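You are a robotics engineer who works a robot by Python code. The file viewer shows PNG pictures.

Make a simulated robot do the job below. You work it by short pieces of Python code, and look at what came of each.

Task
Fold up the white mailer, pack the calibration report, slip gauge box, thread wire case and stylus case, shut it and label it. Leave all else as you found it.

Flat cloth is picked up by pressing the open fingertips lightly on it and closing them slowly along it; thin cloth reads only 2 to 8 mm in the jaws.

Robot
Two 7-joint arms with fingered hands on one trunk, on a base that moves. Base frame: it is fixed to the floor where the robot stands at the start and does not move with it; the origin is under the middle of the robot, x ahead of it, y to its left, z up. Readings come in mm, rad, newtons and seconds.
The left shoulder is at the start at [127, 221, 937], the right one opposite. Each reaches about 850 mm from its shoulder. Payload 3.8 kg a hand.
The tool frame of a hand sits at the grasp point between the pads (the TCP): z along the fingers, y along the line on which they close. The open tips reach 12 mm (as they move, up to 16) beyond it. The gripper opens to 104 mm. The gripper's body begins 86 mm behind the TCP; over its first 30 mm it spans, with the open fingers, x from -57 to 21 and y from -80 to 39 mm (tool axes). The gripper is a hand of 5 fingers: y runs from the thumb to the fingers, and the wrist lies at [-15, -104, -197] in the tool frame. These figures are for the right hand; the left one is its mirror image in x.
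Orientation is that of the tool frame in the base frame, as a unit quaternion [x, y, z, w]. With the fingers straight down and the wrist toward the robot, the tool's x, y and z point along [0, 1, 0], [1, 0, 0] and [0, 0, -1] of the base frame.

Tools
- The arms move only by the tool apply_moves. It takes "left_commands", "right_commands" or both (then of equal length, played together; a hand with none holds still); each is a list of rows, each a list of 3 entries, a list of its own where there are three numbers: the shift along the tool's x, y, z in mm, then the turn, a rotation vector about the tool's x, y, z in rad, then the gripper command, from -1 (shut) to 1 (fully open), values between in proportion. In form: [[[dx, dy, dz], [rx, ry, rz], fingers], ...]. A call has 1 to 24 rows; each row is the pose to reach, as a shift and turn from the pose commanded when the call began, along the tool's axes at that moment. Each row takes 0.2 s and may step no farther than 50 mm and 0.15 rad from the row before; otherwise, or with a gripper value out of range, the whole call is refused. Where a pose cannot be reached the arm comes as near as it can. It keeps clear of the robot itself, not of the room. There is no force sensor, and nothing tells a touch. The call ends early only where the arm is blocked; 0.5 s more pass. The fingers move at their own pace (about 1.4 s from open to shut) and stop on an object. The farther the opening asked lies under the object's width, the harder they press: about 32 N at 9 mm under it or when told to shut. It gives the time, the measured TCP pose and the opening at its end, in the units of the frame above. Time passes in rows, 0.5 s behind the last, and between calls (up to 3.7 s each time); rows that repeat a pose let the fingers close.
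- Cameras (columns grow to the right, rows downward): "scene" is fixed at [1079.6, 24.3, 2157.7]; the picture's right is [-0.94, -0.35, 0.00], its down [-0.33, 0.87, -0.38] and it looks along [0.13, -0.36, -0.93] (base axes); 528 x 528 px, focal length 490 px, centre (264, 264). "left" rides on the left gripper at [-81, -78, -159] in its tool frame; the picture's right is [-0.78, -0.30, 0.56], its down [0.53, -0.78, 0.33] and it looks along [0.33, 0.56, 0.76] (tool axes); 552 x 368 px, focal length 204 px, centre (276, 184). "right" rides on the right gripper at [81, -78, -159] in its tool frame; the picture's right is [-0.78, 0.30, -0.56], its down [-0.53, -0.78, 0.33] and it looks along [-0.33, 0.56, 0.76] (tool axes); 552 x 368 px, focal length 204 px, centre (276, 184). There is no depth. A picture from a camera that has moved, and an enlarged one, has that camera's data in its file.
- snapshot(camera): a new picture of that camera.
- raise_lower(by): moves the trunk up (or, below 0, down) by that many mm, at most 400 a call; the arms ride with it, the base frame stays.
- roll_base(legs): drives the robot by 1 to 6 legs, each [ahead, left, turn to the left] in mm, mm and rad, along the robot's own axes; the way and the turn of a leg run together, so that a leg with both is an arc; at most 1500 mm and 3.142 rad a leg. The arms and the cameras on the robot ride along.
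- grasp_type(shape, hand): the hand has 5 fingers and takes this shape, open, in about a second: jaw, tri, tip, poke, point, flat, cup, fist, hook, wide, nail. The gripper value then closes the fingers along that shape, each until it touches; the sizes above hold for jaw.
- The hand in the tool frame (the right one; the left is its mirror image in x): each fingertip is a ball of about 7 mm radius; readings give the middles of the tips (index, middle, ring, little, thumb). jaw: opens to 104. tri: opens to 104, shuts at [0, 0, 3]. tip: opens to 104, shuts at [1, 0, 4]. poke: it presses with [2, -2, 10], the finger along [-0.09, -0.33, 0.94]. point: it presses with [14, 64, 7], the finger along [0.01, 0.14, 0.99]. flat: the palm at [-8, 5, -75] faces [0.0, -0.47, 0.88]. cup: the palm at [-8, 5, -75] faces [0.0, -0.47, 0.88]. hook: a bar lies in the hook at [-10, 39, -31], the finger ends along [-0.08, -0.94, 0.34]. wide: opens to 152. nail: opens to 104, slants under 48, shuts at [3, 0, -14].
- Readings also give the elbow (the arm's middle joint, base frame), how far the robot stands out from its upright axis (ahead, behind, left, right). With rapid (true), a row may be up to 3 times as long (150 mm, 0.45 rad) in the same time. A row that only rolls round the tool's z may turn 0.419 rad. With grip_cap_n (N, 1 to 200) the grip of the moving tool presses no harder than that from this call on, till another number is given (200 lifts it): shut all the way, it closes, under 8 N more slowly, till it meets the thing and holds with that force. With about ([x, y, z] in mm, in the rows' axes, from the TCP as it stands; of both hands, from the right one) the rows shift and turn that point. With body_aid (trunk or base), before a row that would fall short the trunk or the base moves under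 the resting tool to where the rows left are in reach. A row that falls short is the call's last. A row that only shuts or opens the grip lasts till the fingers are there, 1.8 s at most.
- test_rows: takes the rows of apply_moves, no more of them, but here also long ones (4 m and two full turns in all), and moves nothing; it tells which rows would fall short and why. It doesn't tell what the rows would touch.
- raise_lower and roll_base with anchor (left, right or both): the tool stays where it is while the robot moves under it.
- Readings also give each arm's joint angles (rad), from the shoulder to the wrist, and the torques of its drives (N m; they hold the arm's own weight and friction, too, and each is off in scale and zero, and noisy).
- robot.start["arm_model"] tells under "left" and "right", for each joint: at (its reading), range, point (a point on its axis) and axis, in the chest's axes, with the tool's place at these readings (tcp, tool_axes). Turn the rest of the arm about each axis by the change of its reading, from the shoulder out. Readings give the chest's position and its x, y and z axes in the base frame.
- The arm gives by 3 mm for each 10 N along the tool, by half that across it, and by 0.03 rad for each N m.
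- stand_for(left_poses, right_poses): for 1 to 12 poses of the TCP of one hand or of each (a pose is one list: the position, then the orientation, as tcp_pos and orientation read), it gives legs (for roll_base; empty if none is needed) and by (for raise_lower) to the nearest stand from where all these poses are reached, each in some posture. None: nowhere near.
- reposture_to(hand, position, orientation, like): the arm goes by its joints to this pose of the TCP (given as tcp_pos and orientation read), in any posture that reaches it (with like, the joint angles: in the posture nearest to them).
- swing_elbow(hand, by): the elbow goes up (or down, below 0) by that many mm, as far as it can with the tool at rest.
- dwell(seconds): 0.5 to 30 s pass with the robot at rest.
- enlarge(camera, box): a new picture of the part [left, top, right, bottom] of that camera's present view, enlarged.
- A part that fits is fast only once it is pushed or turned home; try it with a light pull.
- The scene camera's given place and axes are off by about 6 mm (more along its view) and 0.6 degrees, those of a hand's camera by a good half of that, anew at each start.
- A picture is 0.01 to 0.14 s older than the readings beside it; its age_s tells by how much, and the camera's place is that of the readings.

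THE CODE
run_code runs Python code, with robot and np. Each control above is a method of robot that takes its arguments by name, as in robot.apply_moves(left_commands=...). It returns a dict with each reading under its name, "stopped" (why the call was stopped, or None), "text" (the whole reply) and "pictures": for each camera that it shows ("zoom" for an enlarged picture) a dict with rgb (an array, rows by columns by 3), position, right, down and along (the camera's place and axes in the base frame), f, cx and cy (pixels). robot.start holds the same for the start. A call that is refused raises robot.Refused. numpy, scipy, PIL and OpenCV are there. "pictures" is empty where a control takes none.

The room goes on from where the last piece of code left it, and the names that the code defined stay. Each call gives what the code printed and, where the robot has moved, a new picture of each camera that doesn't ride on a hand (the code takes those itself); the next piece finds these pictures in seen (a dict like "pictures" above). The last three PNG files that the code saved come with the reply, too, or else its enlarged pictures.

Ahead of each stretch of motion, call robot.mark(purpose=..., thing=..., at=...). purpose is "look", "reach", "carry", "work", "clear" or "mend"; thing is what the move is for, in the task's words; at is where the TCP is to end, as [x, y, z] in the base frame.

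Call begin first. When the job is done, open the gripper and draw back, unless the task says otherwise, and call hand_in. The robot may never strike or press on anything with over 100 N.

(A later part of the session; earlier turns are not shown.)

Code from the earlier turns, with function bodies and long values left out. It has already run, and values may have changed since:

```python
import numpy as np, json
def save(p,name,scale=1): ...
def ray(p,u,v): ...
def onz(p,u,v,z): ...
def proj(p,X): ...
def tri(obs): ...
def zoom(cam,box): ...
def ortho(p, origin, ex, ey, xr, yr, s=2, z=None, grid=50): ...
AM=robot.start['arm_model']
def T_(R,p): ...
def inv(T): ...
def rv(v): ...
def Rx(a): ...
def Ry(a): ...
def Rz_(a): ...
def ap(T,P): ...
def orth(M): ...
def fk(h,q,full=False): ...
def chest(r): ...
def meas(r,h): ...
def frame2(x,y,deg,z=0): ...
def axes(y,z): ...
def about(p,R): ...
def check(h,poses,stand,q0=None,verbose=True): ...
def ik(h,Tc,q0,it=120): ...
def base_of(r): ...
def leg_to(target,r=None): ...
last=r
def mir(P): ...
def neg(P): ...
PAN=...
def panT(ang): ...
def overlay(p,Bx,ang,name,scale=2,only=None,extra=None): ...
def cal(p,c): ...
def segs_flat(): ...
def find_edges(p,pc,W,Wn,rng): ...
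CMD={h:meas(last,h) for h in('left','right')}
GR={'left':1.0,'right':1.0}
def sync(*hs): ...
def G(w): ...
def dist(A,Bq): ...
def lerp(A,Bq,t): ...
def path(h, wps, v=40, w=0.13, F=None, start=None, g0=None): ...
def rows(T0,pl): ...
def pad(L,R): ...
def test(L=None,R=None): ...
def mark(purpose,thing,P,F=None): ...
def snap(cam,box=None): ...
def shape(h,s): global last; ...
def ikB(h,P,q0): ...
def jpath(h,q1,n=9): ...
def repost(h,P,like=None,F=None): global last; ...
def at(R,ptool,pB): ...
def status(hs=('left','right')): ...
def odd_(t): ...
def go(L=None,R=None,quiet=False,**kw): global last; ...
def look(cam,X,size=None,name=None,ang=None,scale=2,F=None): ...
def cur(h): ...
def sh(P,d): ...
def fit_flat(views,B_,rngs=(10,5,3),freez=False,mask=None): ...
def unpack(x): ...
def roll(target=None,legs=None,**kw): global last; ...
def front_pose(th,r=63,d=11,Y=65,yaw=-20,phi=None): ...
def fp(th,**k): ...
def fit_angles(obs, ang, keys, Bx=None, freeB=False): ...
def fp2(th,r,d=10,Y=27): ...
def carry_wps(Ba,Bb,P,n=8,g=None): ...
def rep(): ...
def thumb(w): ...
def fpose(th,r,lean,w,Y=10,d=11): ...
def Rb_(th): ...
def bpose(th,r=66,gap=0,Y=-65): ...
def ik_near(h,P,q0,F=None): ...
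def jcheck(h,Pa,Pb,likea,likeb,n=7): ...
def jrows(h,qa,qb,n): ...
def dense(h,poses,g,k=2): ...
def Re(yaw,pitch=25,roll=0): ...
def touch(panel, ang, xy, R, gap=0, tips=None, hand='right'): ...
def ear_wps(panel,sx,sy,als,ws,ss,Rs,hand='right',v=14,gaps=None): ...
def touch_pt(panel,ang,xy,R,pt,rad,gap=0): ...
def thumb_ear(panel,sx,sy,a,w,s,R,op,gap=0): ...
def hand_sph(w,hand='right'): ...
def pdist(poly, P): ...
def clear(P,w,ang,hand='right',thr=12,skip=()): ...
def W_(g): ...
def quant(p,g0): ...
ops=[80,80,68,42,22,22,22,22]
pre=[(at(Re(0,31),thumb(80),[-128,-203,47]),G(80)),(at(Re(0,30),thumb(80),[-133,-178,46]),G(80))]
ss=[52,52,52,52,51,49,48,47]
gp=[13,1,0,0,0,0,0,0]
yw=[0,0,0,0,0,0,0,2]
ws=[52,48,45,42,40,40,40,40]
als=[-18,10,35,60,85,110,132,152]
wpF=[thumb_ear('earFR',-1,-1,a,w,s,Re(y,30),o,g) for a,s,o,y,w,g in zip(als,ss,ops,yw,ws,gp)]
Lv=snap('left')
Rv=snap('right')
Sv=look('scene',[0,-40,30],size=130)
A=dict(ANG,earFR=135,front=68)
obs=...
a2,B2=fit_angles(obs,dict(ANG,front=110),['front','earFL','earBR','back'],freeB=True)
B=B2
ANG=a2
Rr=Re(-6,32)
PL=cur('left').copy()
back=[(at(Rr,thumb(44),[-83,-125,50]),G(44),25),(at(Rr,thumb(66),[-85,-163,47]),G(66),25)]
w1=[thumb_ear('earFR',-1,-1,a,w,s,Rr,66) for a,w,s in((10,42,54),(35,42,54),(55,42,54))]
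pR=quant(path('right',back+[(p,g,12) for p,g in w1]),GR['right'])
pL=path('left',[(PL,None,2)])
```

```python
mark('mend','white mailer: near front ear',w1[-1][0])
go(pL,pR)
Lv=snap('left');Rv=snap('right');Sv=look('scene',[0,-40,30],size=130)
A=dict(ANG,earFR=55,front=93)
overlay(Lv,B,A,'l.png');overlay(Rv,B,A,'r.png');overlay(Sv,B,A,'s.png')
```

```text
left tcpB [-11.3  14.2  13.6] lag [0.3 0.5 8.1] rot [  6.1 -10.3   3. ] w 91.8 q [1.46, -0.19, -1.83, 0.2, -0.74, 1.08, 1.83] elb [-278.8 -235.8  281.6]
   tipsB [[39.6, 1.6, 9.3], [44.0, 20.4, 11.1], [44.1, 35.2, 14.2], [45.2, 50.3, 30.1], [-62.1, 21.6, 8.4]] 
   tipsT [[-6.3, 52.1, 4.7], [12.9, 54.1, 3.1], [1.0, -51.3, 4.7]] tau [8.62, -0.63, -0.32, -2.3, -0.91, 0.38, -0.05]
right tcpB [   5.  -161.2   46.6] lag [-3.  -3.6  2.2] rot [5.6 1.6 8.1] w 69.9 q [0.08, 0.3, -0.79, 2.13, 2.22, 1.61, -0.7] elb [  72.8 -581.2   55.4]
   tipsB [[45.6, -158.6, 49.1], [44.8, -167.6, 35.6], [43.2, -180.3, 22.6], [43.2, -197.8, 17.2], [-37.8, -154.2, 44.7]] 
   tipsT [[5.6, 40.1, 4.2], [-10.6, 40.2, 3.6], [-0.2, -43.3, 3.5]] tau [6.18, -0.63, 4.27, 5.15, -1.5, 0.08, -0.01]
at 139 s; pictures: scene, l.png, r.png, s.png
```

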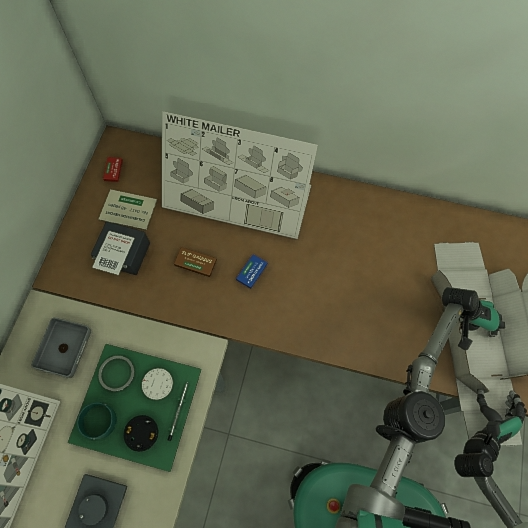

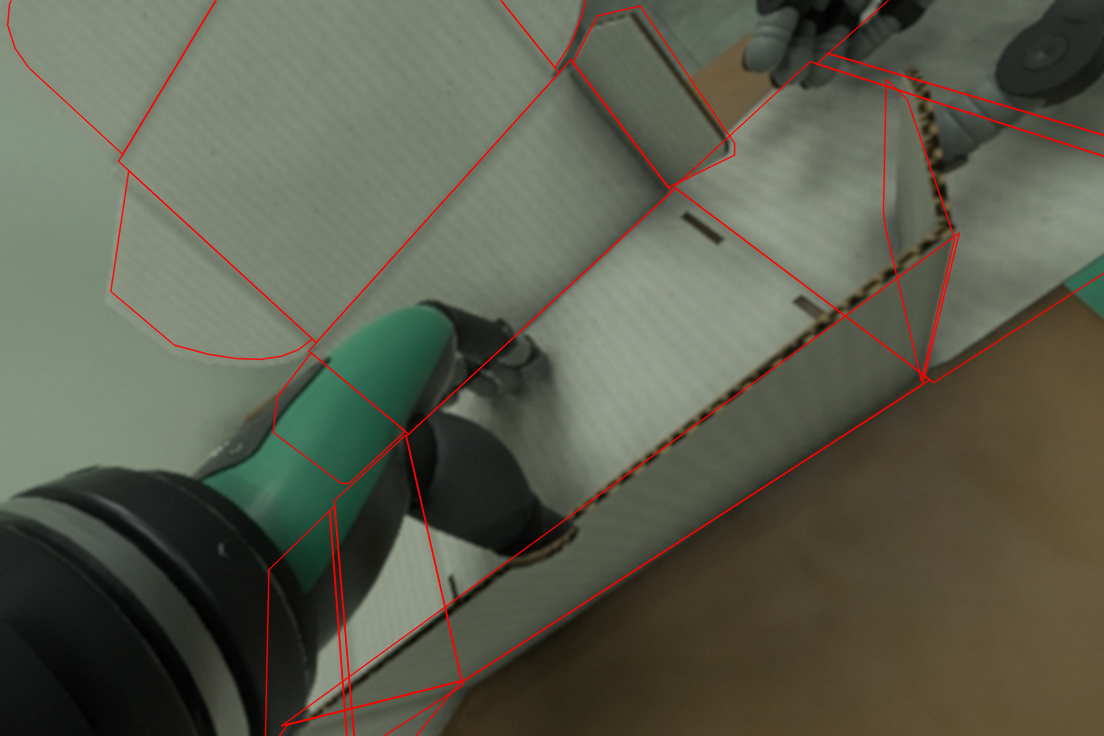

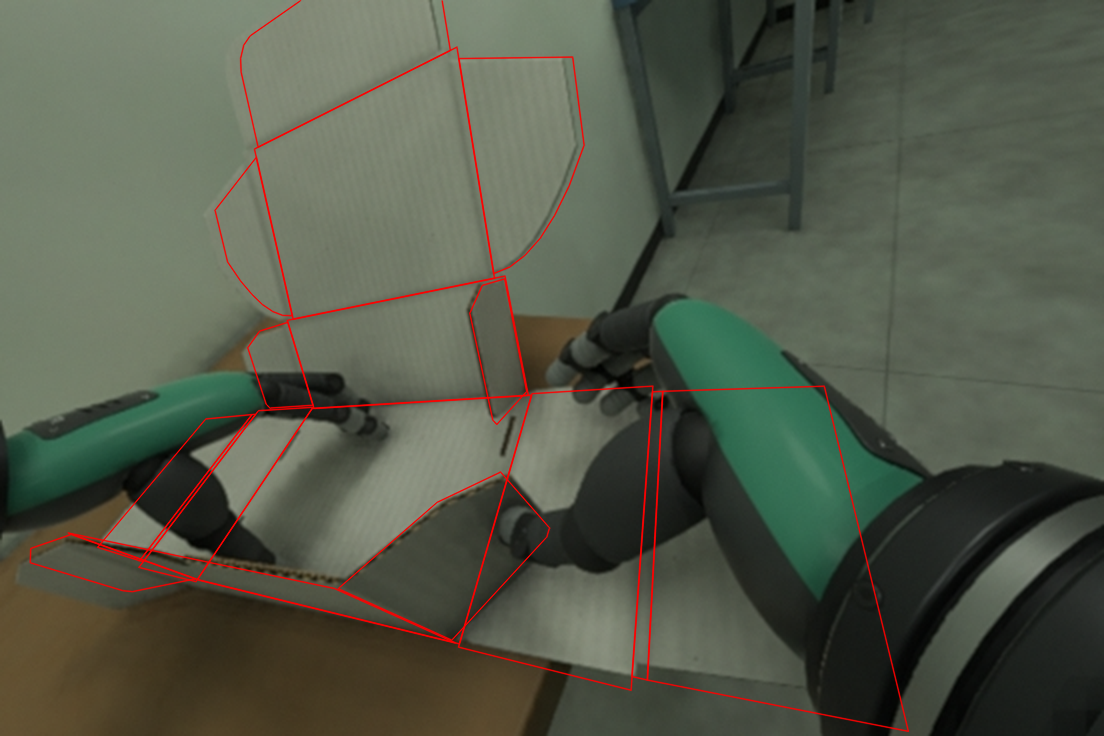

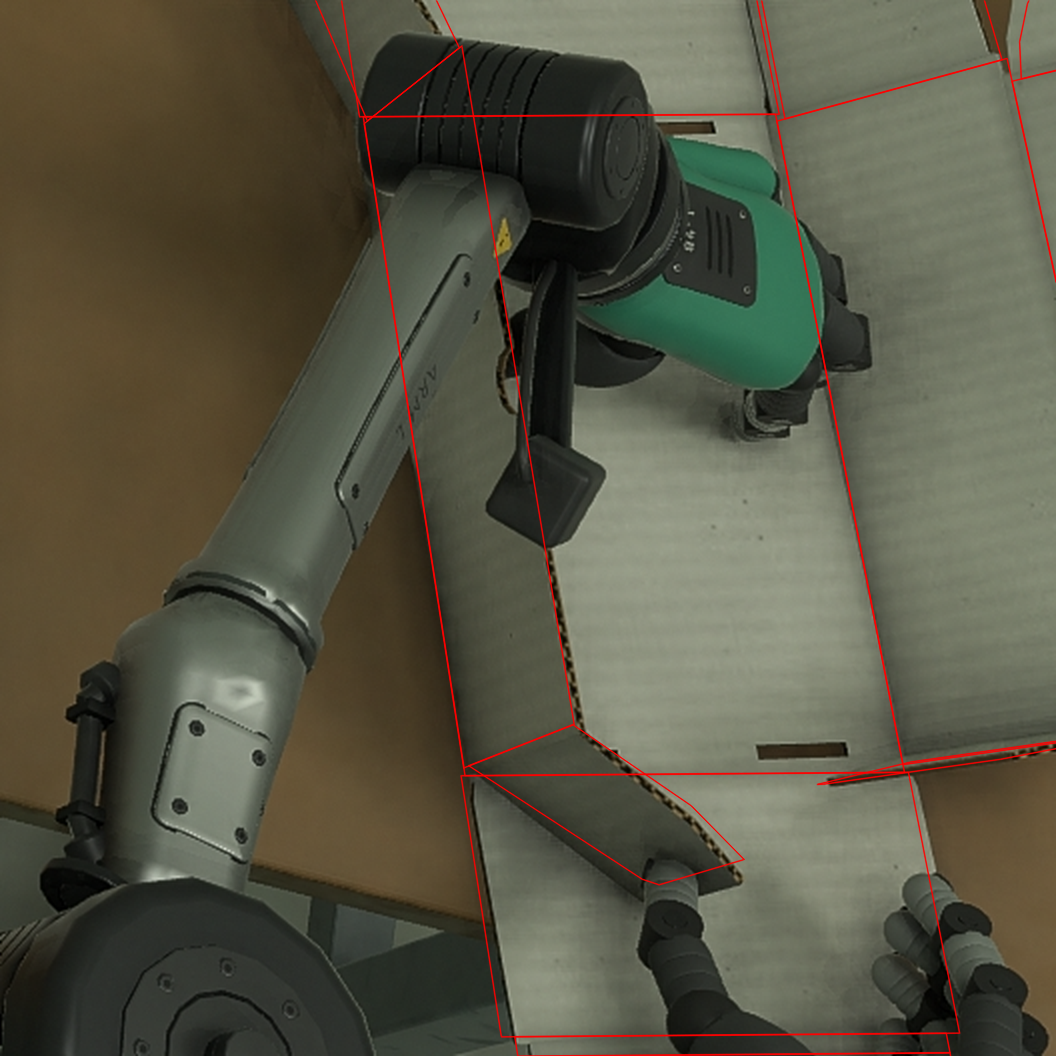

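```python
B=B@frame2(1,0,0.8)
def te(a,fr,w,s,R,op): return (touch_pt('earFR',dict(ANG,earFR=a,front=fr),(-(72+w),-(110+s)),R,thumb(op),9,0),G(op))
spec=[(72,91,44,53,-6,48),(92,90,44,52,-5,26),(112,86,44,51,-2,22),(132,82,44,50,3,22),(149,78,44,49,8,22)]
w2=[te(a,fr,w,s,Re(y,32),op) for a,fr,w,s,y,op in spec]
for p,s in zip(w2,spec): print(s,p[0][:3,3],ap(p[0],thumb(W_(p[1]))),clear(p[0],W_(p[1]),dict(ANG,earFR=s[0],front=s[1])))
pR=quant(path('right',[(p,g,13) for p,g in w2]),GR['right'])
mark('work','white mailer: near front ear',w2[-1][0])
go(None,pR)
Lv=snap('left');Rv=snap('right');Sv=look('scene',[0,-40,30],size=130)
A=dict(ANG,earFR=142,front=78)
overlay(Lv,B,A,'l.png');overlay(Rv,B,A,'r.png');overlay(Sv,B,A,'s.png')
```

```text
(72, 91, 44, 53, -6, 48) [   7.  -143.7   47.6] [ -24.5 -137.8   46. ] ['earBR:idx0 8', 'earFR:th0 0', 'sideR:lit0 8', 'bench:lit0 11']
(92, 90, 44, 52, -5, 26) [   1.1 -124.5   48.4] [ -19.6 -120.2   46.8] ['earBR:idx0 -3', 'earFR:th0 0', 'sideR:lit0 9', 'bench:lit0 12']
(112, 86, 44, 51, -2, 22) [  -4.5 -105.2   51.9] [ -23.4 -102.    50.3] ['earBR:mid1 -5', 'earFR:th0 -0']
(132, 82, 44, 50, 3, 22) [-14.3 -87.   54.3] [-33.4 -85.5  52.7] ['earBR:ring1 -5', 'earFR:th0 -0']
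(149, 78, 44, 49, 8, 22) [-27.2 -74.1  54.8] [-46.4 -74.2  53.2] ['earBR:lit2 1', 'earFR:th0 -0']
right tcpB [-28.  -77.2  56. ] lag [-0.8 -3.2  1.2] rot [ 2.6 -5.1 -7.3] w 22.0 q [0.26, 0.26, -0.76, 1.98, 2.43, 1.4, -0.83] elb [  66.6 -530.4   62.8]
   tipsB [[-10.9, -68.1, 59.3], [-9.9, -77.3, 44.9], [-7.2, -89.1, 31.9], [-2.6, -107.2, 26.1], [-50.0, -77.5, 53.4]] 
   tipsT [[6.3, 18.2, 4.1], [-10.8, 17.9, 3.8], [-0.7, -21.8, 3.6]] tau [7.73, -2.59, 2.49, 6.34, -0.89, -0.57, -0.06]
at 142 s; pictures: scene, l.png, r.png, s.png
```

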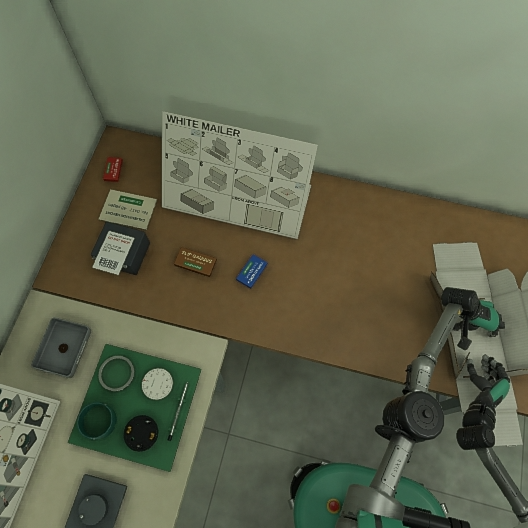

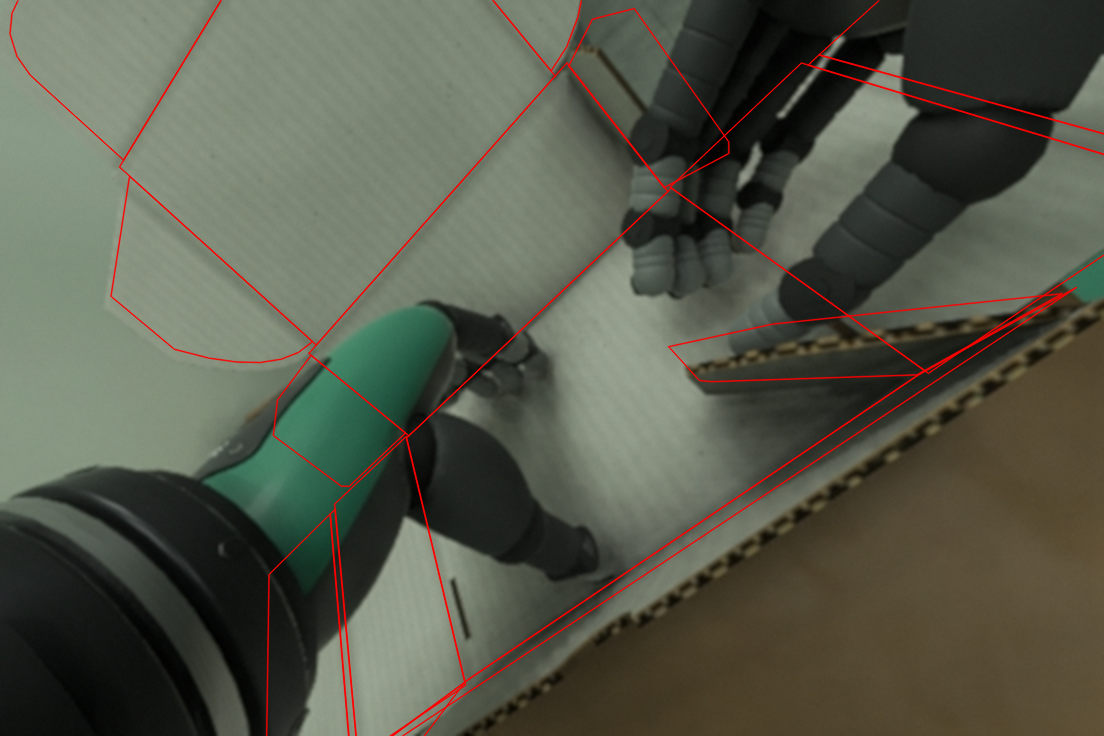

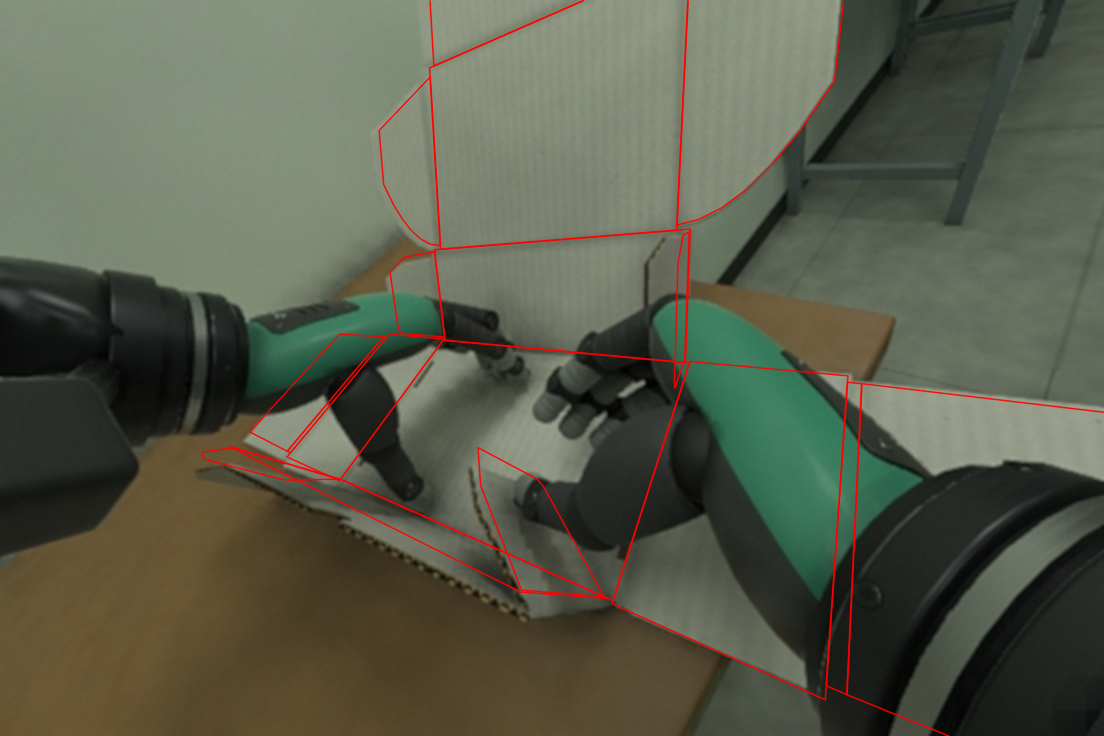

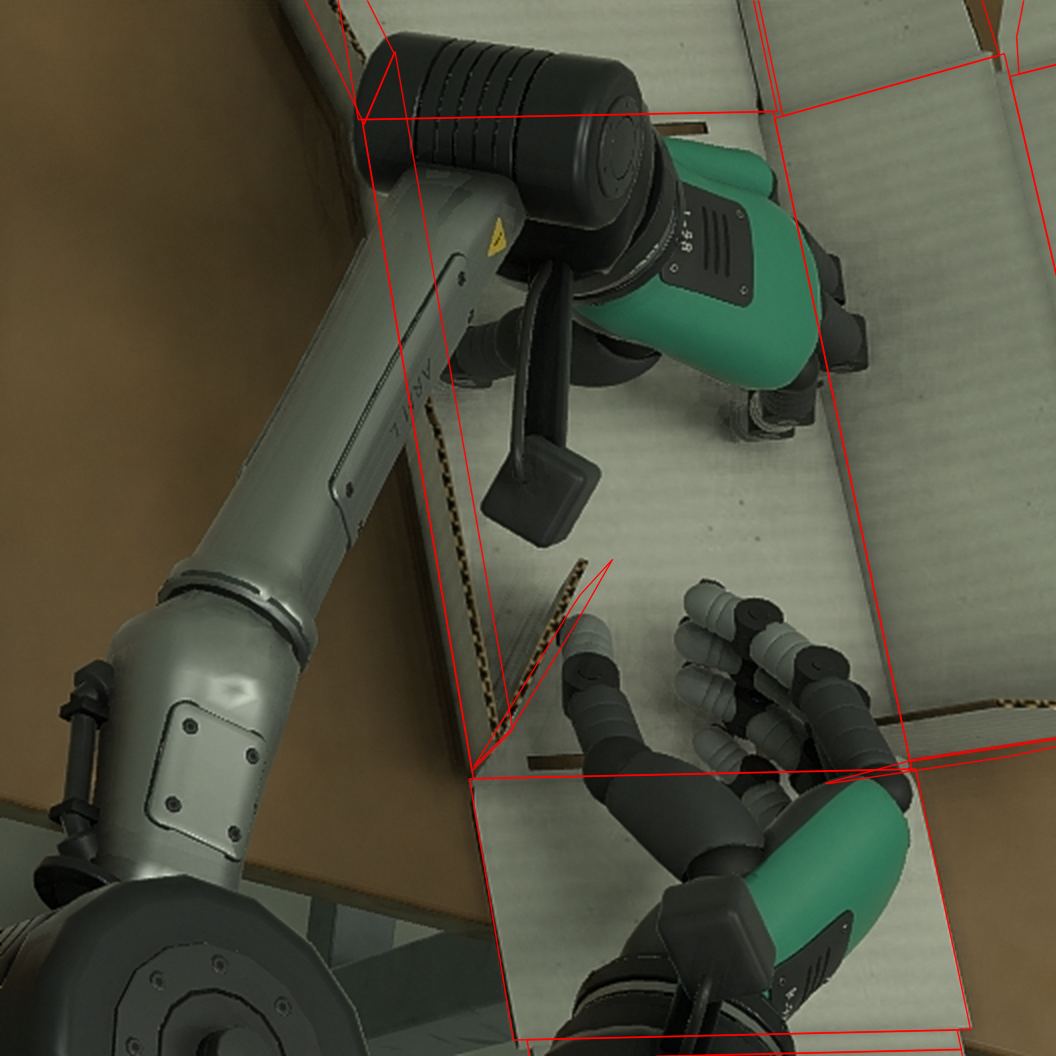

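```python
ANG.update(front=80,earFR=82,back=53,earBR=77)
def SW(th,ph,side='R',base=None): return dict(ANG if base is None else base,**{'side'+side:th,'sp'+side:ph/2,'in'+side:ph/2})
def ftip(w): return np.array([-2,w/2+7,3.5])
def sw_pose(th,ph,r,R,w,x=-12,gap=0,side='R'):
    s=-1 if side=='R' else 1;Tp=panT(SW(th,ph,side))['in'+side];n=Tp[:3,2]
    t=np.array([[6.5,w/2+7,3.5],[-10.5,w/2+7,4],[-27.5,w/2+8,0]]);h=((t-ftip(w))@R.T@n).max()
    return at(R,ftip(w),ap(Tp,[x,s*(201+r),-3-8-h-gap]))
spec=[(0,0,55,0,-45,14,8),(25,18,55,0,-55,14,0),(50,32,56,5,-70,14,0),(75,40,57,15,-85,30,0),(92,48,57,28,-90,60,0),(93,70,56,40,-90,70,0),(92,90,55,50,-90,66,0),(91,120,54,62,-90,54,0),(90,150,52,72,-90,34,0),(90,180,50,78,-90,9,0)]
ws_=[(sw_pose(th,ph,r,Re(0,pt,ro),w,gap=g),G(w)) for th,ph,r,pt,ro,w,g in spec]
for (P,g),s in zip(ws_,spec):
    A=SW(s[0],s[1]);A.update(earFR=90,earBR=90) if s[0]>60 else None
    print(s,P[:3,3],'th',ap(P,thumb(s[5])),clear(P,s[5],A),'| L',clear(inv(B)@meas(last,'left'),92,A,'left',thr=30,skip=('base','front','back','earFR','lid')))
out=[(T_(Re(2,32),[-8,-108,54]),G(22),25),(T_(Re(0,30),[-4,-165,56]),G(14),35),(T_(Re(0,20,-18),[-5,-300,48]),G(14),45),(T_(Re(0,8,-35),[-10,-322,5]),G(14),40),(T_(Re(0,0,-45),[-14,-305,-36]),G(14),35)]
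for P,g,v in out: print(P[:3,3],clear(P,W_(g),ANG))
pR=path('right',out+[(P,g,25) for P,g in ws_])
test(None,pR)
bb=inv(B)@base_of(last);print(bb[:2,3],np.degrees(np.arctan2(bb[1,0],bb[0,0])),last['stands out'],[ap(inv(B)@chest(last),AM[h]['point'][1]) for h in('left','right')])
q=np.array(last['right_joint angles'])
for P,g,*_ in out+ws_:
    q,e=ikB('right',P,q);print(q.round(2).tolist(),round(e,3),ap(inv(B)@chest(last),fk('right',q,True)[1][3]))
```

```text
(0, 0, 55, 0, -45, 14, 8) [ -23.3 -259.5  -30.7] th [ -33.9 -256.5  -41.3] ['inR:idx1 1'] | L ['bench:th0 1']
(25, 18, 55, 0, -55, 14, 0) [ -21.7 -245.9   57.3] th [ -30.3 -242.9   45.1] ['inR:idx0 -0'] | L ['bench:th0 1']
(50, 32, 56, 5, -70, 14, 0) [ -18.7 -192.1  112.8] th [ -23.8 -190.3   98.5] ['inR:idx0 0'] | L ['bench:th0 1']
(75, 40, 57, 15, -85, 30, 0) [ -15.9 -129.2  124.5] th [ -17.9 -132.2  101.6] ['sideR:th0 10', 'spR:th0 3', 'inR:th0 -8'] | L ['bench:th0 1']
(92, 48, 57, 28, -90, 60, 0) [-14.  -91.7 104.5] th [ -14.  -106.9   69.6] ['earFR:th0 -7', 'sideR:th0 -8', 'spR:th0 1', 'inR:idx0 0'] | L ['inR:cam 21', 'bench:th0 1']
(93, 70, 56, 40, -90, 70, 0) [-14.  -84.5  86.8] th [ -14.  -109.8   51.9] ['earFR:th0 -9', 'sideR:th0 -8', 'inR:idx0 0'] | L ['inR:palm 19', 'bench:th0 1']
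(92, 90, 55, 50, -90, 66, 0) [-14.  -83.3  75.3] th [ -14.  -112.8   46.6] ['earFR:th0 -9', 'sideR:th0 -10', 'inR:idx0 0'] | L ['inR:idx3 16', 'bench:th0 1']
(91, 120, 54, 62, -90, 54, 0) [-14.  -85.9  56.7] th [ -14.  -115.4   37.6] ['earFR:th0 -7', 'sideR:th0 -9', 'inR:mid0 0'] | L ['inR:idx1 27', 'bench:th0 1']
(90, 150, 52, 72, -90, 34, 0) [-14.  -95.5  42.8] th [ -14.  -118.3   32.2] ['earFR:th0 -4', 'sideR:th0 -7', 'inR:idx0 0'] | L ['bench:th0 1']
(90, 180, 50, 78, -90, 9, 0) [ -14.  -108.    35.8] th [ -14.  -119.6   30.3] ['earBR:lit0 2', 'earFR:th0 -2', 'sideR:th0 -5', 'spR:lit1 5', 'inR:lit0 -4'] | L ['bench:th0 1']
[  -8. -108.   54.] ['earBR:mid1 -2', 'earFR:th0 -8']
[  -4. -165.   56.] []
[  -5. -300.   48.] []
[ -10. -322.    5.] []
[ -14. -305.  -36.] []
32 rows: right hand would fall short: row 6, 7, 8, 9, 10, 11, 12, 13, 22, 23, 24 (row 6: the arm would meet the robot's body; short by 14.0 mm and 0.087 rad; another posture of the arm reaches the last pose; with body_aid the robot looks for a place from which the rows are in reach)
right fingertips at the last pose, as now bent (base frame): [[625.0, -390.0, 886.0], [610.0, -397.0, 886.0], [594.0, -403.0, 890.0], [580.0, -408.0, 902.0], [605.0, -356.0, 879.0]]
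[-224.7 -563.3] 75.75713801352164 [679.0, 376.0, 333.0, 342.0] [array([-433.8, -476.3,  342.8]), array([  -5.4, -586. ,  343. ])]
[-0.02, 0.01, -0.55, 2.06, 2.19, 1.25, -0.99] 0.0 [ -18.7 -589.5   49.8]
[-0.2, 0.08, -0.58, 2.21, 2.08, 1.25, -0.91] 0.0 [ -13.1 -646.8   55.9]
[-0.57, 0.59, -0.74, 2.34, 1.56, 1.27, -0.4] 0.0 [ 101.4 -755.9  128.7]
[-0.57, 0.53, -0.7, 1.96, 1.08, 1.32, -0.06] 0.0 [  86.3 -756.4  122.3]
[-0.47, 0.31, -0.58, 1.59, 0.75, 1.37, 0.15] 0.0 [  34.8 -729.4   90.1]
[-0.36, 0.26, -0.6, 1.56, 0.77, 1.3, 0.11] 0.0 [  26.1 -701.1   74.8]
[-0.39, 0.42, -0.62, 1.9, 0.84, 1.18, -0.2] 0.0 [  69.1 -714.    89.6]
[-0.31, 0.47, -0.54, 2.07, 0.91, 0.88, -0.51] 0.0 [  87.9 -695.    86.9]
[-0.26, 0.26, -0.33, 2.1, 0.77, 0.35, -0.62] 0.0 [  41.5 -672.2   66.4]
[-0.18, 0.1, -0.24, 2.1, -0.11, -0.09, 0.14] 0.0 [   4.  -640.4   54.7]
[-0.02, 0.37, -0.4, 2.13, -0.42, -0.45, 0.69] 0.0 [  86.7 -613.4   65.6]
[0.14, 0.53, -0.51, 2.15, -0.24, -0.71, 0.73] 0.0 [ 134.3 -582.    84.9]
[0.31, 0.61, -0.62, 2.13, -0.01, -0.94, 0.71] 0.0 [ 162.1 -547.6  105. ]
[0.46, 0.66, -0.71, 2.1, 0.17, -1.09, 0.72] 0.0 [ 180.8 -522.   125.2]
[0.55, 0.71, -0.78, 2.1, 0.29, -1.18, 0.75] 0.0 [ 193.6 -510.1  141. ]
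at 142 s; pictures: scene
```

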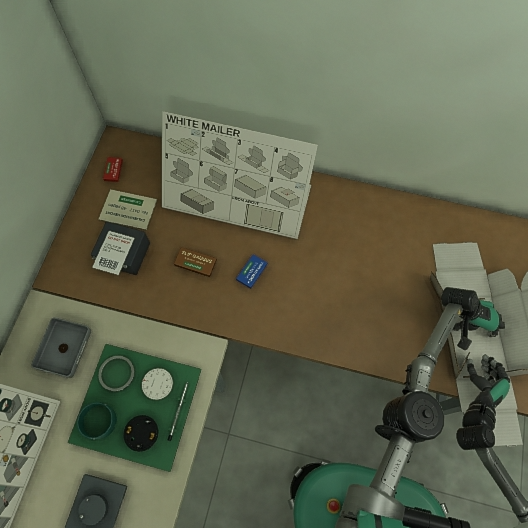

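```python
def sw_auto(th,ph,r,R,wmin=14,x=-12,gap=0,side='R',tg=0,wmax=100):
    for w in np.arange(wmin,wmax+1,1.0):
        P=sw_pose(th,ph,r,R,w,x,gap,side);t=ap(inv(panT(SW(th,ph,side))['side'+side])@P,thumb(w))
        if t[2]<=-3-8-tg: break
    return P,w
def mk_sw(yaws,pits,rolls):
    st=[(0,0,55,8),(25,18,55,0),(50,32,56,0),(75,40,57,0),(91,48,57,0),(92,70,56,0),(91,90,55,0),(90,120,54,0),(90,150,52,0),(90,180,50,0)];o=[]
    for (th,ph,r,g),y,p,ro in zip(st,yaws,pits,rolls):
        P,w=sw_auto(th,ph,r,Re(y,p,ro),gap=g,tg=(8 if 60<th<90 else 0),wmin=9 if ph==180 else 14) if th>60 else (sw_pose(th,ph,r,Re(y,p,ro),14,gap=g),14)
        o.append((P,G(w),th,ph))
    return o
def tst(h,poses,F=None):
    F=B if F is None else F
    t=robot.test_rows(**{h+'_commands':rows(CMD[h],[(F@p[0],p[1]) for p in poses])})['text'];return t.split('\n')[0]
for yo in (20,35,50):
    out=[(T_(Re(6,32),[-8,-108,54]),G(22),25),(T_(Re(10,30),[-4,-165,56]),G(14),35),(T_(Re(yo*.8,20,-18),[5,-290,50]),G(14),45),(T_(Re(yo,8,-35),[10,-312,5]),G(14),40),(T_(Re(yo,0,-45),[0,-300,-36]),G(14),35)]
    sw=mk_sw([yo,yo*.8,yo*.5,yo*.2,0,0,0,0,0,0],[0,0,5,20,36,46,56,66,76,84],[-45,-55,-70,-85,-90,-90,-90,-90,-90,-90])
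    print(yo,tst('right',out+sw))
for P,g,th,ph in sw:
    A=SW(th,ph);A.update(earFR=90,earBR=90) if th>60 else None
    print(th,ph,round(W_(g)),P[:3,3],'th',ap(P,thumb(W_(g))),clear(P,W_(g),A))
```

```text
20 right hand would fall short: row 6, 7, 8, 9, 10, 12, 13, 14, 15 (row 6: the arm would meet the robot's body; short by 36.0 mm and 0.0 rad; another posture of the arm reaches the last pose; with body_aid the robot looks for a place from which the rows are in reach)
35 right hand would fall short: row 12, 13, 14, 15 (row 12: joint 5 at its end (1 is at the shoulder); short by 4.0 mm and 0.052 rad; another posture of the arm reaches the last pose; with body_aid the robot looks for a place from which the rows are in reach)
50 every row is in reach
0 0 14 [ -16.6 -266.9  -30.7] th [ -25.7 -273.1  -41.3] ['inR:idx2 -7']
25 18 14 [ -17.2 -249.3   59.6] th [ -25.7 -252.5   47.3] ['inR:idx0 0']
50 32 14 [ -16.1 -199.1  112.2] th [ -21.5 -199.7   97.8] ['inR:ring0 1']
75 40 67 [ -14.5 -139.   108.5] th [ -16.1 -150.8   68.7] ['sideR:th0 7', 'spR:th0 10', 'inR:mid0 0']
91 48 69 [ -14.  -100.8  104.8] th [ -14.  -123.3   68.6] ['earFR:th0 1', 'sideR:th0 -1', 'spR:th0 9', 'inR:idx0 0']
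92 70 76 [-14.  -91.6  89. ] th [ -14.  -122.6   54.9] ['earFR:th0 1', 'sideR:th0 -1', 'inR:idx0 0']
91 90 71 [-14.  -89.3  78.5] th [ -14.  -123.6   51.7] ['earFR:th0 2', 'sideR:th0 -1', 'inR:idx0 0']
90 120 60 [-14.  -90.6  58.7] th [ -14.  -124.1   40.5] ['earFR:th0 2', 'sideR:th0 -1', 'inR:idx0 0']
90 150 39 [-14.  -98.1  43.9] th [ -14.  -124.1   34.3] ['earFR:th0 2', 'sideR:th0 -1', 'inR:idx0 0']
90 180 14 [ -14.  -110.3   36.8] th [ -14.  -124.9   32.3] ['earBR:lit0 4', 'earFR:th0 3', 'sideR:th0 -0', 'spR:lit1 9', 'inR:lit0 -2']
at 142 s; pictures: scene
```

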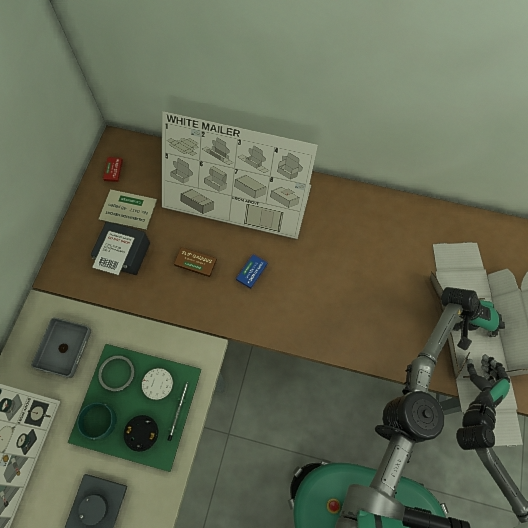

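```python
last=robot.dwell(seconds=12)
o1=[(T_(Re(8,32),[-12,-90,55]),G(22),20),(T_(Re(8,32),[-8,-120,56]),G(14),25),(T_(Re(12,28),[-2,-175,58]),G(14),35)]
mark('clear','white mailer: near front ear',o1[-1][0])
go(None,quant(path('right',o1),GR['right']))
Lv=snap('left');Rv=snap('right');Sv=look('scene',[0,-40,30],size=130)
overlay(Lv,B,ANG,'l.png');overlay(Rv,B,ANG,'r.png');overlay(Sv,B,ANG,'s.png')
```

```text
right tcpB [  -0.8 -178.    59.3] lag [ 1.2 -3.   1.3] rot [ 2.8  1.3 -2. ] w 16.8 q [-0.05, 0.58, -0.73, 2.33, 2.37, 1.31, -0.69] elb [ 132.7 -634.2   89.8]
   tipsB [[12.8, -169.1, 62.0], [13.6, -176.7, 47.3], [17.2, -188.6, 34.7], [22.6, -205.4, 26.9], [-16.2, -179.5, 58.2]] 
   tipsT [[5.2, 15.2, 4.0], [-11.4, 14.4, 4.1], [-0.2, -15.3, 2.1]] tau [4.49, 0.9, 2.95, 6.23, -0.96, -0.41, -0.04]
at 155 s; pictures: scene, l.png, r.png, s.png
```

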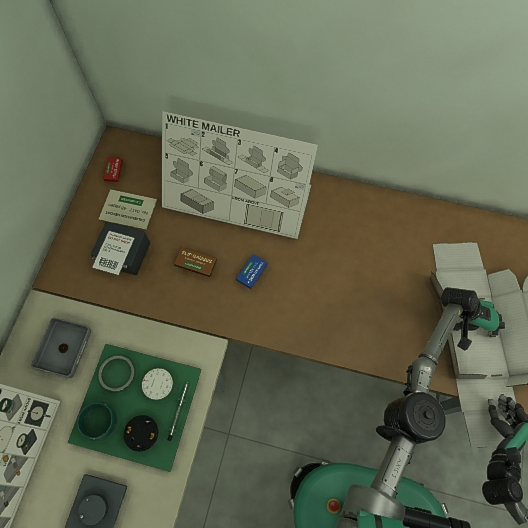

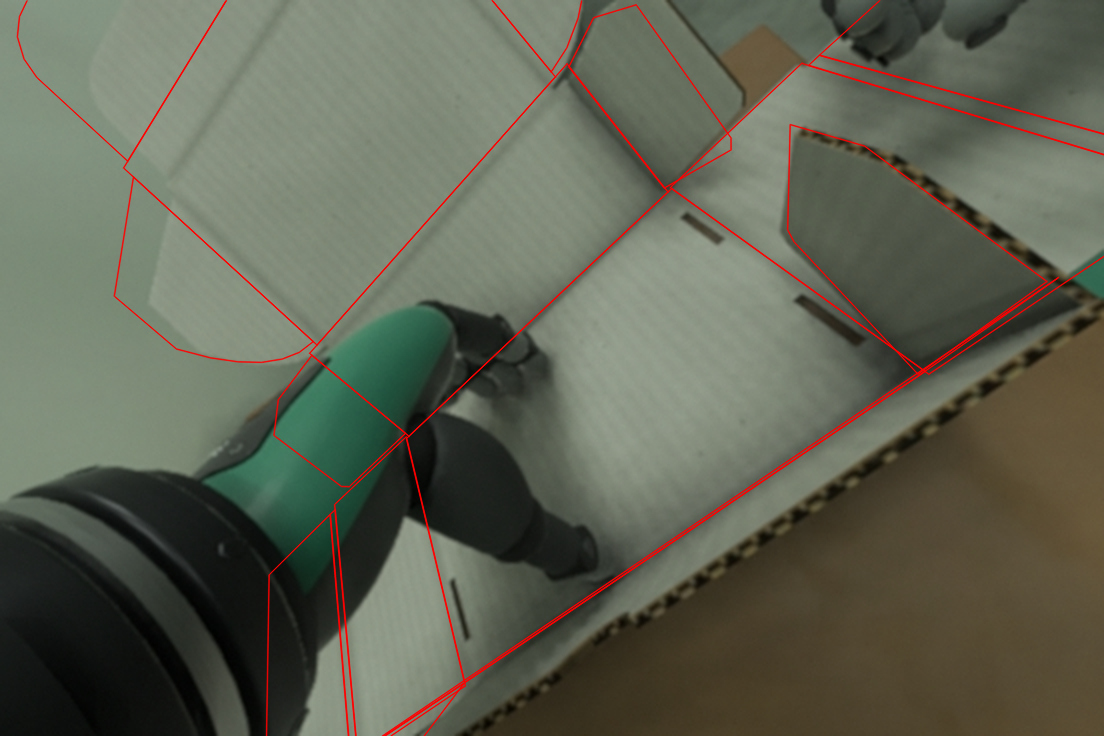

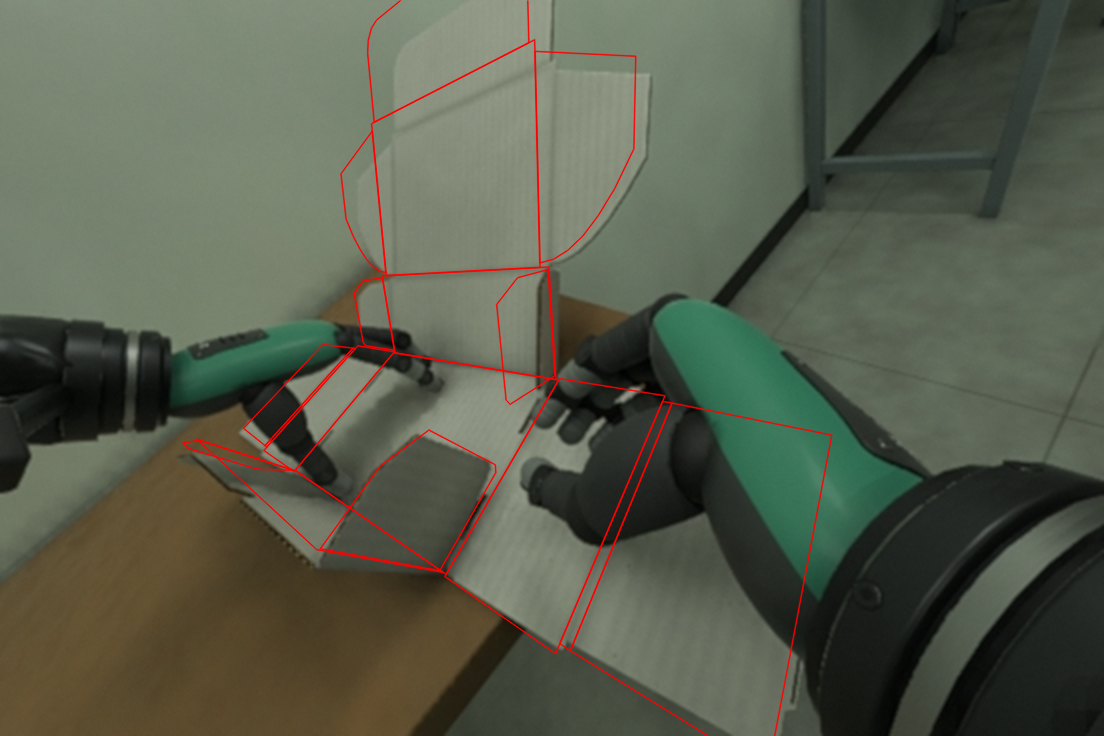

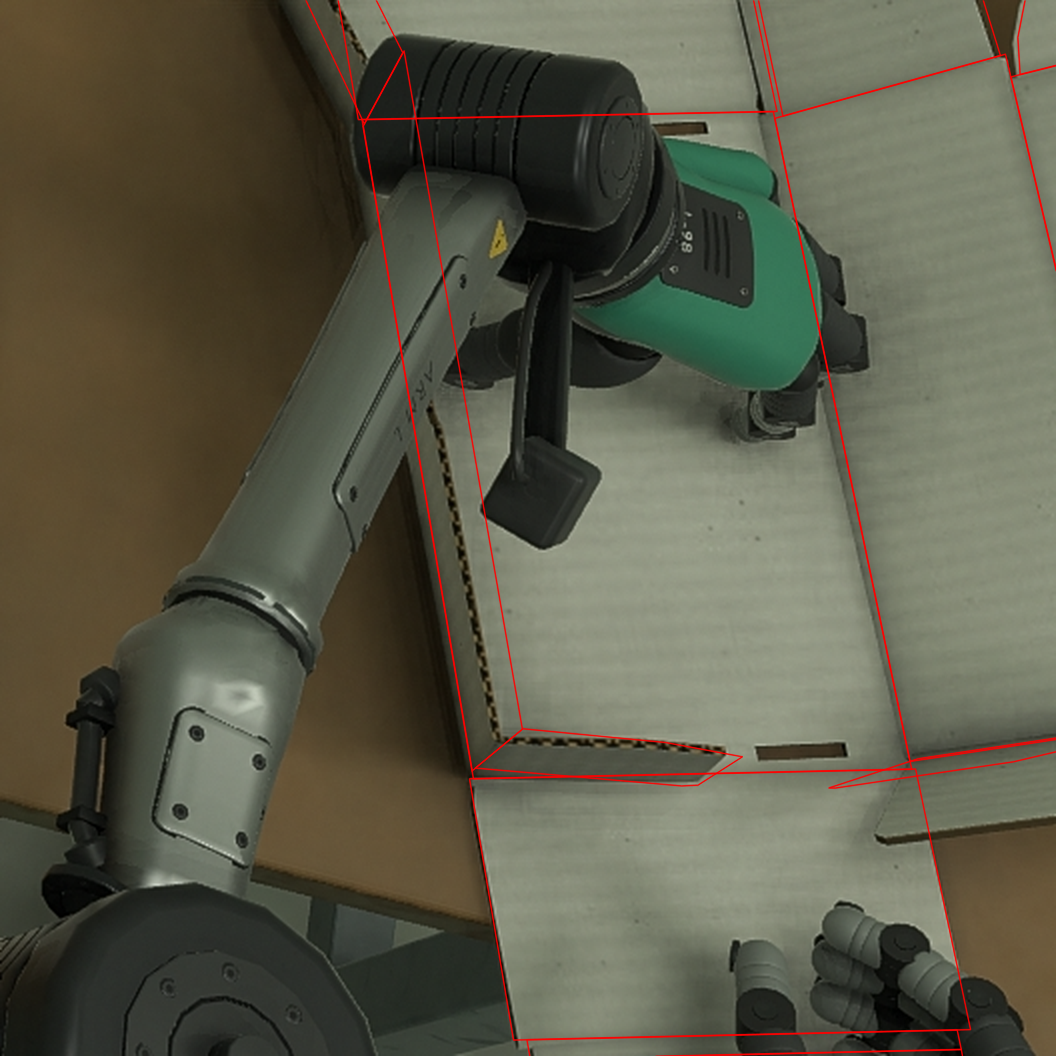

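```python
obs=[(Lv,'earBR',(77,-176),744,100),(Sv,'earBR',(77,-176),878,838),(Rv,'wingR',(261,-174),651,74),(Lv,'wingL',(261,174),149,302),(Lv,'tuck',(293,97.5),169,179),(Rv,'back',(153,-110.5),558,271),
(Sv,'front',(-153,-110.5),499,741),(Sv,'earFR',(-135.5,-177.5),724,749),(Lv,'earFR',(-135.5,-177.5),796,131),(Rv,'earFR',(-135.5,-177.5),428,435),
(Sv,'base',(38,-107.1),801,751),(Sv,'base',(49.5,107.1),708,128),(Lv,'base',(38,-107.1),702,228),(Lv,'base',(-38,-107.1),830,320),(Sv,'sideR',(73.3,-195),970,1030),(Sv,'sideR',(-73.3,-195),517,1047)]
ANG,B=fit_angles(obs,ANG,['front','earFR','back','earBR','lid'],freeB=True)
def pclear(poses,angs,hand='right',thr=14,k=3,start=None,g0=None):
    P0=cur(hand) if start is None else start;g0=GR[hand] if g0 is None else g0
    for i,p in enumerate(poses):
        A=angs[i] if isinstance(angs,list) else angs
        for t in np.linspace(0,1,k+1)[1:]:
            P=lerp(P0,p[0],t);g=g0*(1-t)+p[1]*t;c=clear(P,W_(g),A,hand,thr)
            if c or t==1: print(i,round(t,2),P[:3,3].round(0),c)
        P0,g0=p[0],p[1]
Rf=Re(15,22,-55)
fr=[(at(Rf,thumb(60),[-108,-165,60]),G(60),40),(at(Rf,thumb(60),[-110,-98,58]),G(60),30),(at(Rf,thumb(60),[-83,-98,60]),G(60),12),(at(Rf,thumb(60),[-90,-150,60]),G(60),30)]
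pclear(fr,[ANG,ANG,dict(ANG,front=90),dict(ANG,front=88)])
A1=dict(ANG,front=88)
Rb=Re(25,15,-45)
def tipT(panel,A,xy,R,w=14,gap=0):
    Tp=panT(A)[panel];n=Tp[:3,2];t=np.array([[6.5,w/2+7,3.5],[-10.5,w/2+7,4],[-27.5,w/2+8,0],[0,-w/2-8,3]]);h=((t-ftip(w))@R.T@n).max()
    return at(R,ftip(w),ap(Tp,[*xy,-3-8-h-gap]))
eb=[(tipT('earBR',A1,(104,-160),Rb,gap=22),G(14),45),(tipT('earBR',dict(A1,earBR=108),(104,-160),Rb),G(14),16),(tipT('earBR',dict(A1,earBR=77),(104,-160),Rb,gap=30),G(14),30)]
pclear(eb,[A1,dict(A1,earBR=108),dict(A1,earBR=77)],start=fr[-1][0],g0=G(60))
A2=dict(A1,earBR=77);Rw=Re(58,5,-40)
bw=[(T_(Re(45,8,-42),[135,-165,38]),G(14),40),(tipT('back',A2,(124,-88),Rw,gap=10),G(14),30),(tipT('back',dict(A2,back=70),(128,-88),Rw),G(14),14),(tipT('back',dict(A2,back=91),(130,-88),Rw),G(14),12)]
pclear(bw,[A2,A2,dict(A2,back=70),dict(A2,back=91)],start=eb[-1][0],g0=G(14))
print(tst('right',fr+eb+bw))
```

```text
{'front': np.float64(77.4), 'earFR': np.float64(83.5), 'back': np.float64(44.1), 'earBR': np.float64(62.7), 'lid': np.float64(-0.9)} [-3.1 -0.6  0.9] res [0.9 0.6 0.9 1.  1.2 1.6 2.8 2.3 1.4 4.  0.7 3.  0.7 0.5 0.8 0.7]
0 1.0 [ -89. -151.   90.] []
1 0.33 [ -90. -128.   89.] ['earFR:ring0 7']
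1 0.67 [ -91. -106.   89.] ['earFR:lit0 12']
1 1.0 [-91. -84.  88.] ['front:th0 7', 'earFR:th0 9']
2 0.33 [-82. -84.  89.] ['front:th0 12', 'earFR:th0 14']
2 0.67 [-73. -84.  89.] ['front:th0 3', 'earFR:th0 5']
2 1.0 [-64. -84.  90.] ['front:th0 -4', 'earFR:th0 -4']
3 0.33 [ -67. -101.   90.] ['front:th0 0', 'earFR:th0 2']
3 1.0 [ -71. -136.   90.] ['earFR:ring0 14']
0 0.33 [ -25. -149.   73.] ['earBR:lit0 13', 'earFR:mid0 13']
0 0.67 [  21. -162.   55.] ['earBR:mid0 -1', 'inR:wrist 10']
0 1.0 [  68. -175.   38.] ['inR:th2 14', 'bench:lit0 14']
1 0.33 [  62. -157.   44.] ['inR:wrist 4']
1 0.67 [  56. -140.   50.] ['inR:wrist -0']
1 1.0 [  50. -123.   56.] ['back:lit0 9', 'earBR:ring0 1', 'inR:wrist -1']
2 0.33 [  53. -139.   53.] ['earBR:idx0 -4', 'inR:wrist 0']
2 0.67 [  56. -156.   49.] ['earBR:idx0 13', 'inR:wrist 3']
2 1.0 [  60. -172.   46.] ['inR:wrist 12']
0 1.0 [ 135. -165.   38.] ['wingR:idx1 13']
1 0.33 [ 132. -143.   29.] ['wingR:idx1 11', 'bench:th0 9']
1 0.67 [ 129. -122.   20.] ['back:idx0 6', 'wingR:idx0 14', 'earBR:idx0 8', 'bench:th1 -1']
1 1.0 [ 126. -100.   12.] ['back:idx0 10', 'bench:th1 -10']
2 0.33 [ 119. -100.   22.] ['bench:lit0 -8']
2 0.67 [ 111. -100.   32.] ['back:idx0 11', 'earBR:th0 12', 'bench:lit0 2']
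2 1.0 [ 104. -100.   43.] ['back:idx0 0', 'lid:idx0 12', 'earBR:th0 2', 'bench:lit0 12']
3 0.33 [  99. -100.   46.] ['back:th0 8', 'earBR:th0 10']
3 0.67 [  95. -100.   50.] ['back:th0 3', 'earBR:th0 5']
3 1.0 [  90. -100.   54.] ['back:th0 -1', 'earBR:th0 1']
every row is in reach
at 155 s; pictures: scene
```

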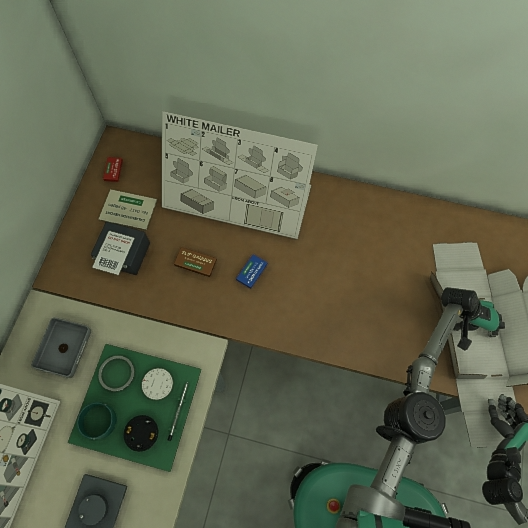

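```python
def mind(P,w,A,panels,hand='right'):
    S,N=hand_sph(w,hand);X=ap(P,S[:,:3]);Ts=panT(A)
    return min((pdist(PAN[k][3],ap(inv(Ts[k]),X))-S[:,3]).min() for k in panels)
def contact(panel,A,xy,R,w=14,gap=0,also=(),hand='right',pt=None):
    Tp=panT(A)[panel];pt=ftip(w) if pt is None else pt
    for d in np.arange(90,0,-1.0):
        P=at(R,pt,ap(Tp,[*xy,-3-d]))
        if mind(P,w,A,(panel,)+tuple(also),hand)<=gap: break
    return P
fr=[(at(Rf,thumb(60),[-108,-168,60]),G(60),40),(at(Rf,thumb(60),[-112,-98,58]),G(60),30),(at(Rf,thumb(60),[-85,-98,60]),G(60),12),(at(Rf,thumb(60),[-92,-165,62]),G(60),30)]
Rb=Re(22,26,-40)
eb=[(T_(Rb,[-10,-188,72]),G(14),45),(T_(Rb,[48,-180,64]),G(14),40),(contact('earBR',dict(A1,earBR=108),(104,-160),Rb),G(14),16),(T_(Rb,[58,-178,62]),G(14),35)]
pclear(eb,[A1,A1,dict(A1,earBR=108),dict(A1,earBR=77)],start=fr[-1][0],g0=G(60))
Rw=Re(58,4,-35);al=('wingR','back')
bw=[(T_(Re(45,10,-38),[150,-175,48]),G(14),40),(contact('lid',A2,(190,-92),Rw,gap=12,also=al),G(14),30),(contact('lid',dict(A2,back=68),(185,-92),Rw,also=al),G(14),16),(contact('lid',dict(A2,back=91,lid=3),(180,-92),Rw,also=al),G(14),16)]
pclear(bw,[A2,A2,dict(A2,back=68),dict(A2,back=91)],start=eb[-1][0],g0=G(14))
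A3=dict(A2,back=68)
un=[(T_(Rw,[150,-125,78]),G(14),30),(T_(Re(55,4,-38),[150,-235,50]),G(14),45),(T_(Re(52,2,-42),[125,-300,-5]),G(14),45),(T_(Re(50,0,-45),[95,-305,-52]),G(14),40),(T_(Re(50,0,-45),[-10,-268,-52]),G(14),40)]
pclear(un,A3,start=bw[-1][0],g0=G(14),thr=20)
print(tst('right',fr+eb+bw+un))
```

```text
0 1.0 [ -10. -188.   72.] []
1 1.0 [  48. -180.   64.] []
2 1.0 [  50. -117.   57.] ['back:lit0 10', 'earBR:ring0 -1']
3 0.33 [  53. -138.   59.] ['earBR:idx0 -8']
3 0.67 [  55. -158.   60.] ['earBR:idx0 12']
3 1.0 [  58. -178.   62.] []
0 1.0 [ 150. -175.   48.] ['wingR:idx0 13']
1 0.33 [ 158. -152.   51.] ['wingR:idx0 5']
1 0.67 [ 166. -128.   54.] ['wingR:idx0 9']
1 1.0 [ 174. -105.   56.] ['lid:idx0 12', 'wingR:idx0 13']
2 1.0 [ 127. -105.   95.] ['back:th0 7', 'lid:idx0 1', 'wingR:th0 -0', 'earBR:th0 9']
3 0.67 [ 102. -105.  102.] ['back:th0 13', 'lid:th0 14', 'wingR:th0 11']
3 1.0 [  89. -105.  106.] ['back:th0 6', 'lid:th0 4', 'wingR:th0 -2', 'earBR:th0 8']
0 0.33 [ 110. -112.   97.] ['back:th0 5', 'lid:idx0 -7', 'wingR:th0 -11', 'earBR:th0 3']
0 0.67 [ 130. -118.   87.] ['back:th0 14', 'lid:idx0 7', 'wingR:th0 5', 'earBR:th0 15']
0 1.0 [ 150. -125.   78.] []
1 1.0 [ 150. -235.   50.] []
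2 1.0 [ 125. -300.   -5.] []
3 1.0 [  95. -305.  -52.] []
4 0.67 [  25. -280.  -52.] ['inR:idx2 18']
4 1.0 [ -10. -268.  -52.] ['inR:idx2 15']
every row is in reach
at 155 s; pictures: scene
```

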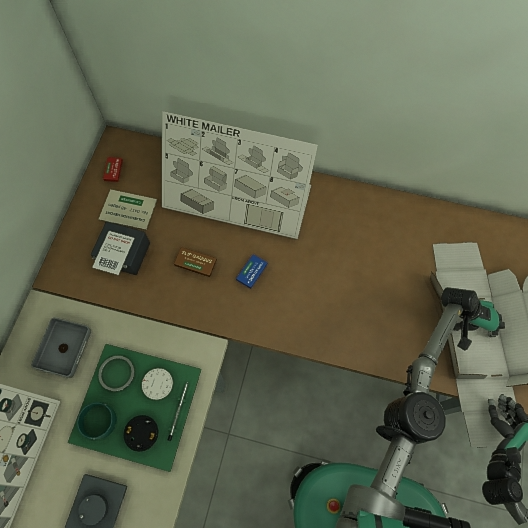

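```python
bw[0]=(T_(Re(45,10,-38),[156,-175,40]),G(14),40)
mark('work','white mailer: front wall upright',fr[2][0])
go(None,quant(path('right',fr),GR['right']),quiet=True)
mark('work','white mailer: back ear in and back wall upright',bw[-1][0])
go(None,quant(path('right',eb+bw),GR['right']))
Lv=snap('left');Rv=snap('right');Sv=look('scene',[0,-40,30],size=130)
A=dict(ANG,front=88,back=90,earBR=77,lid=3)
overlay(Lv,B,A,'l.png');overlay(Rv,B,A,'r.png');overlay(Sv,B,A,'s.png')
```

```text
right tcpB [  88.4 -106.8  106.9] lag [-0.9 -2.   0.6] rot [ 3.4 -5.8  2.4] w 14.5 q [0.51, 1.06, -0.96, 1.56, 0.66, 0.78, 1.4] elb [ 244.5 -571.7  200.8]
   tipsB [[88.1, -97.3, 119.3], [95.1, -88.9, 105.2], [104.2, -83.7, 92.2], [120.0, -80.8, 82.4], [79.5, -116.7, 98.0]] 
   tipsT [[5.8, 13.8, 4.3], [-12.0, 14.5, 3.9], [0.5, -15.7, 3.0]] tau [9.19, 6.71, 7.48, 3.42, 0.13, 0.99, -0.04]
at 164 s; pictures: scene, l.png, r.png, s.png
```

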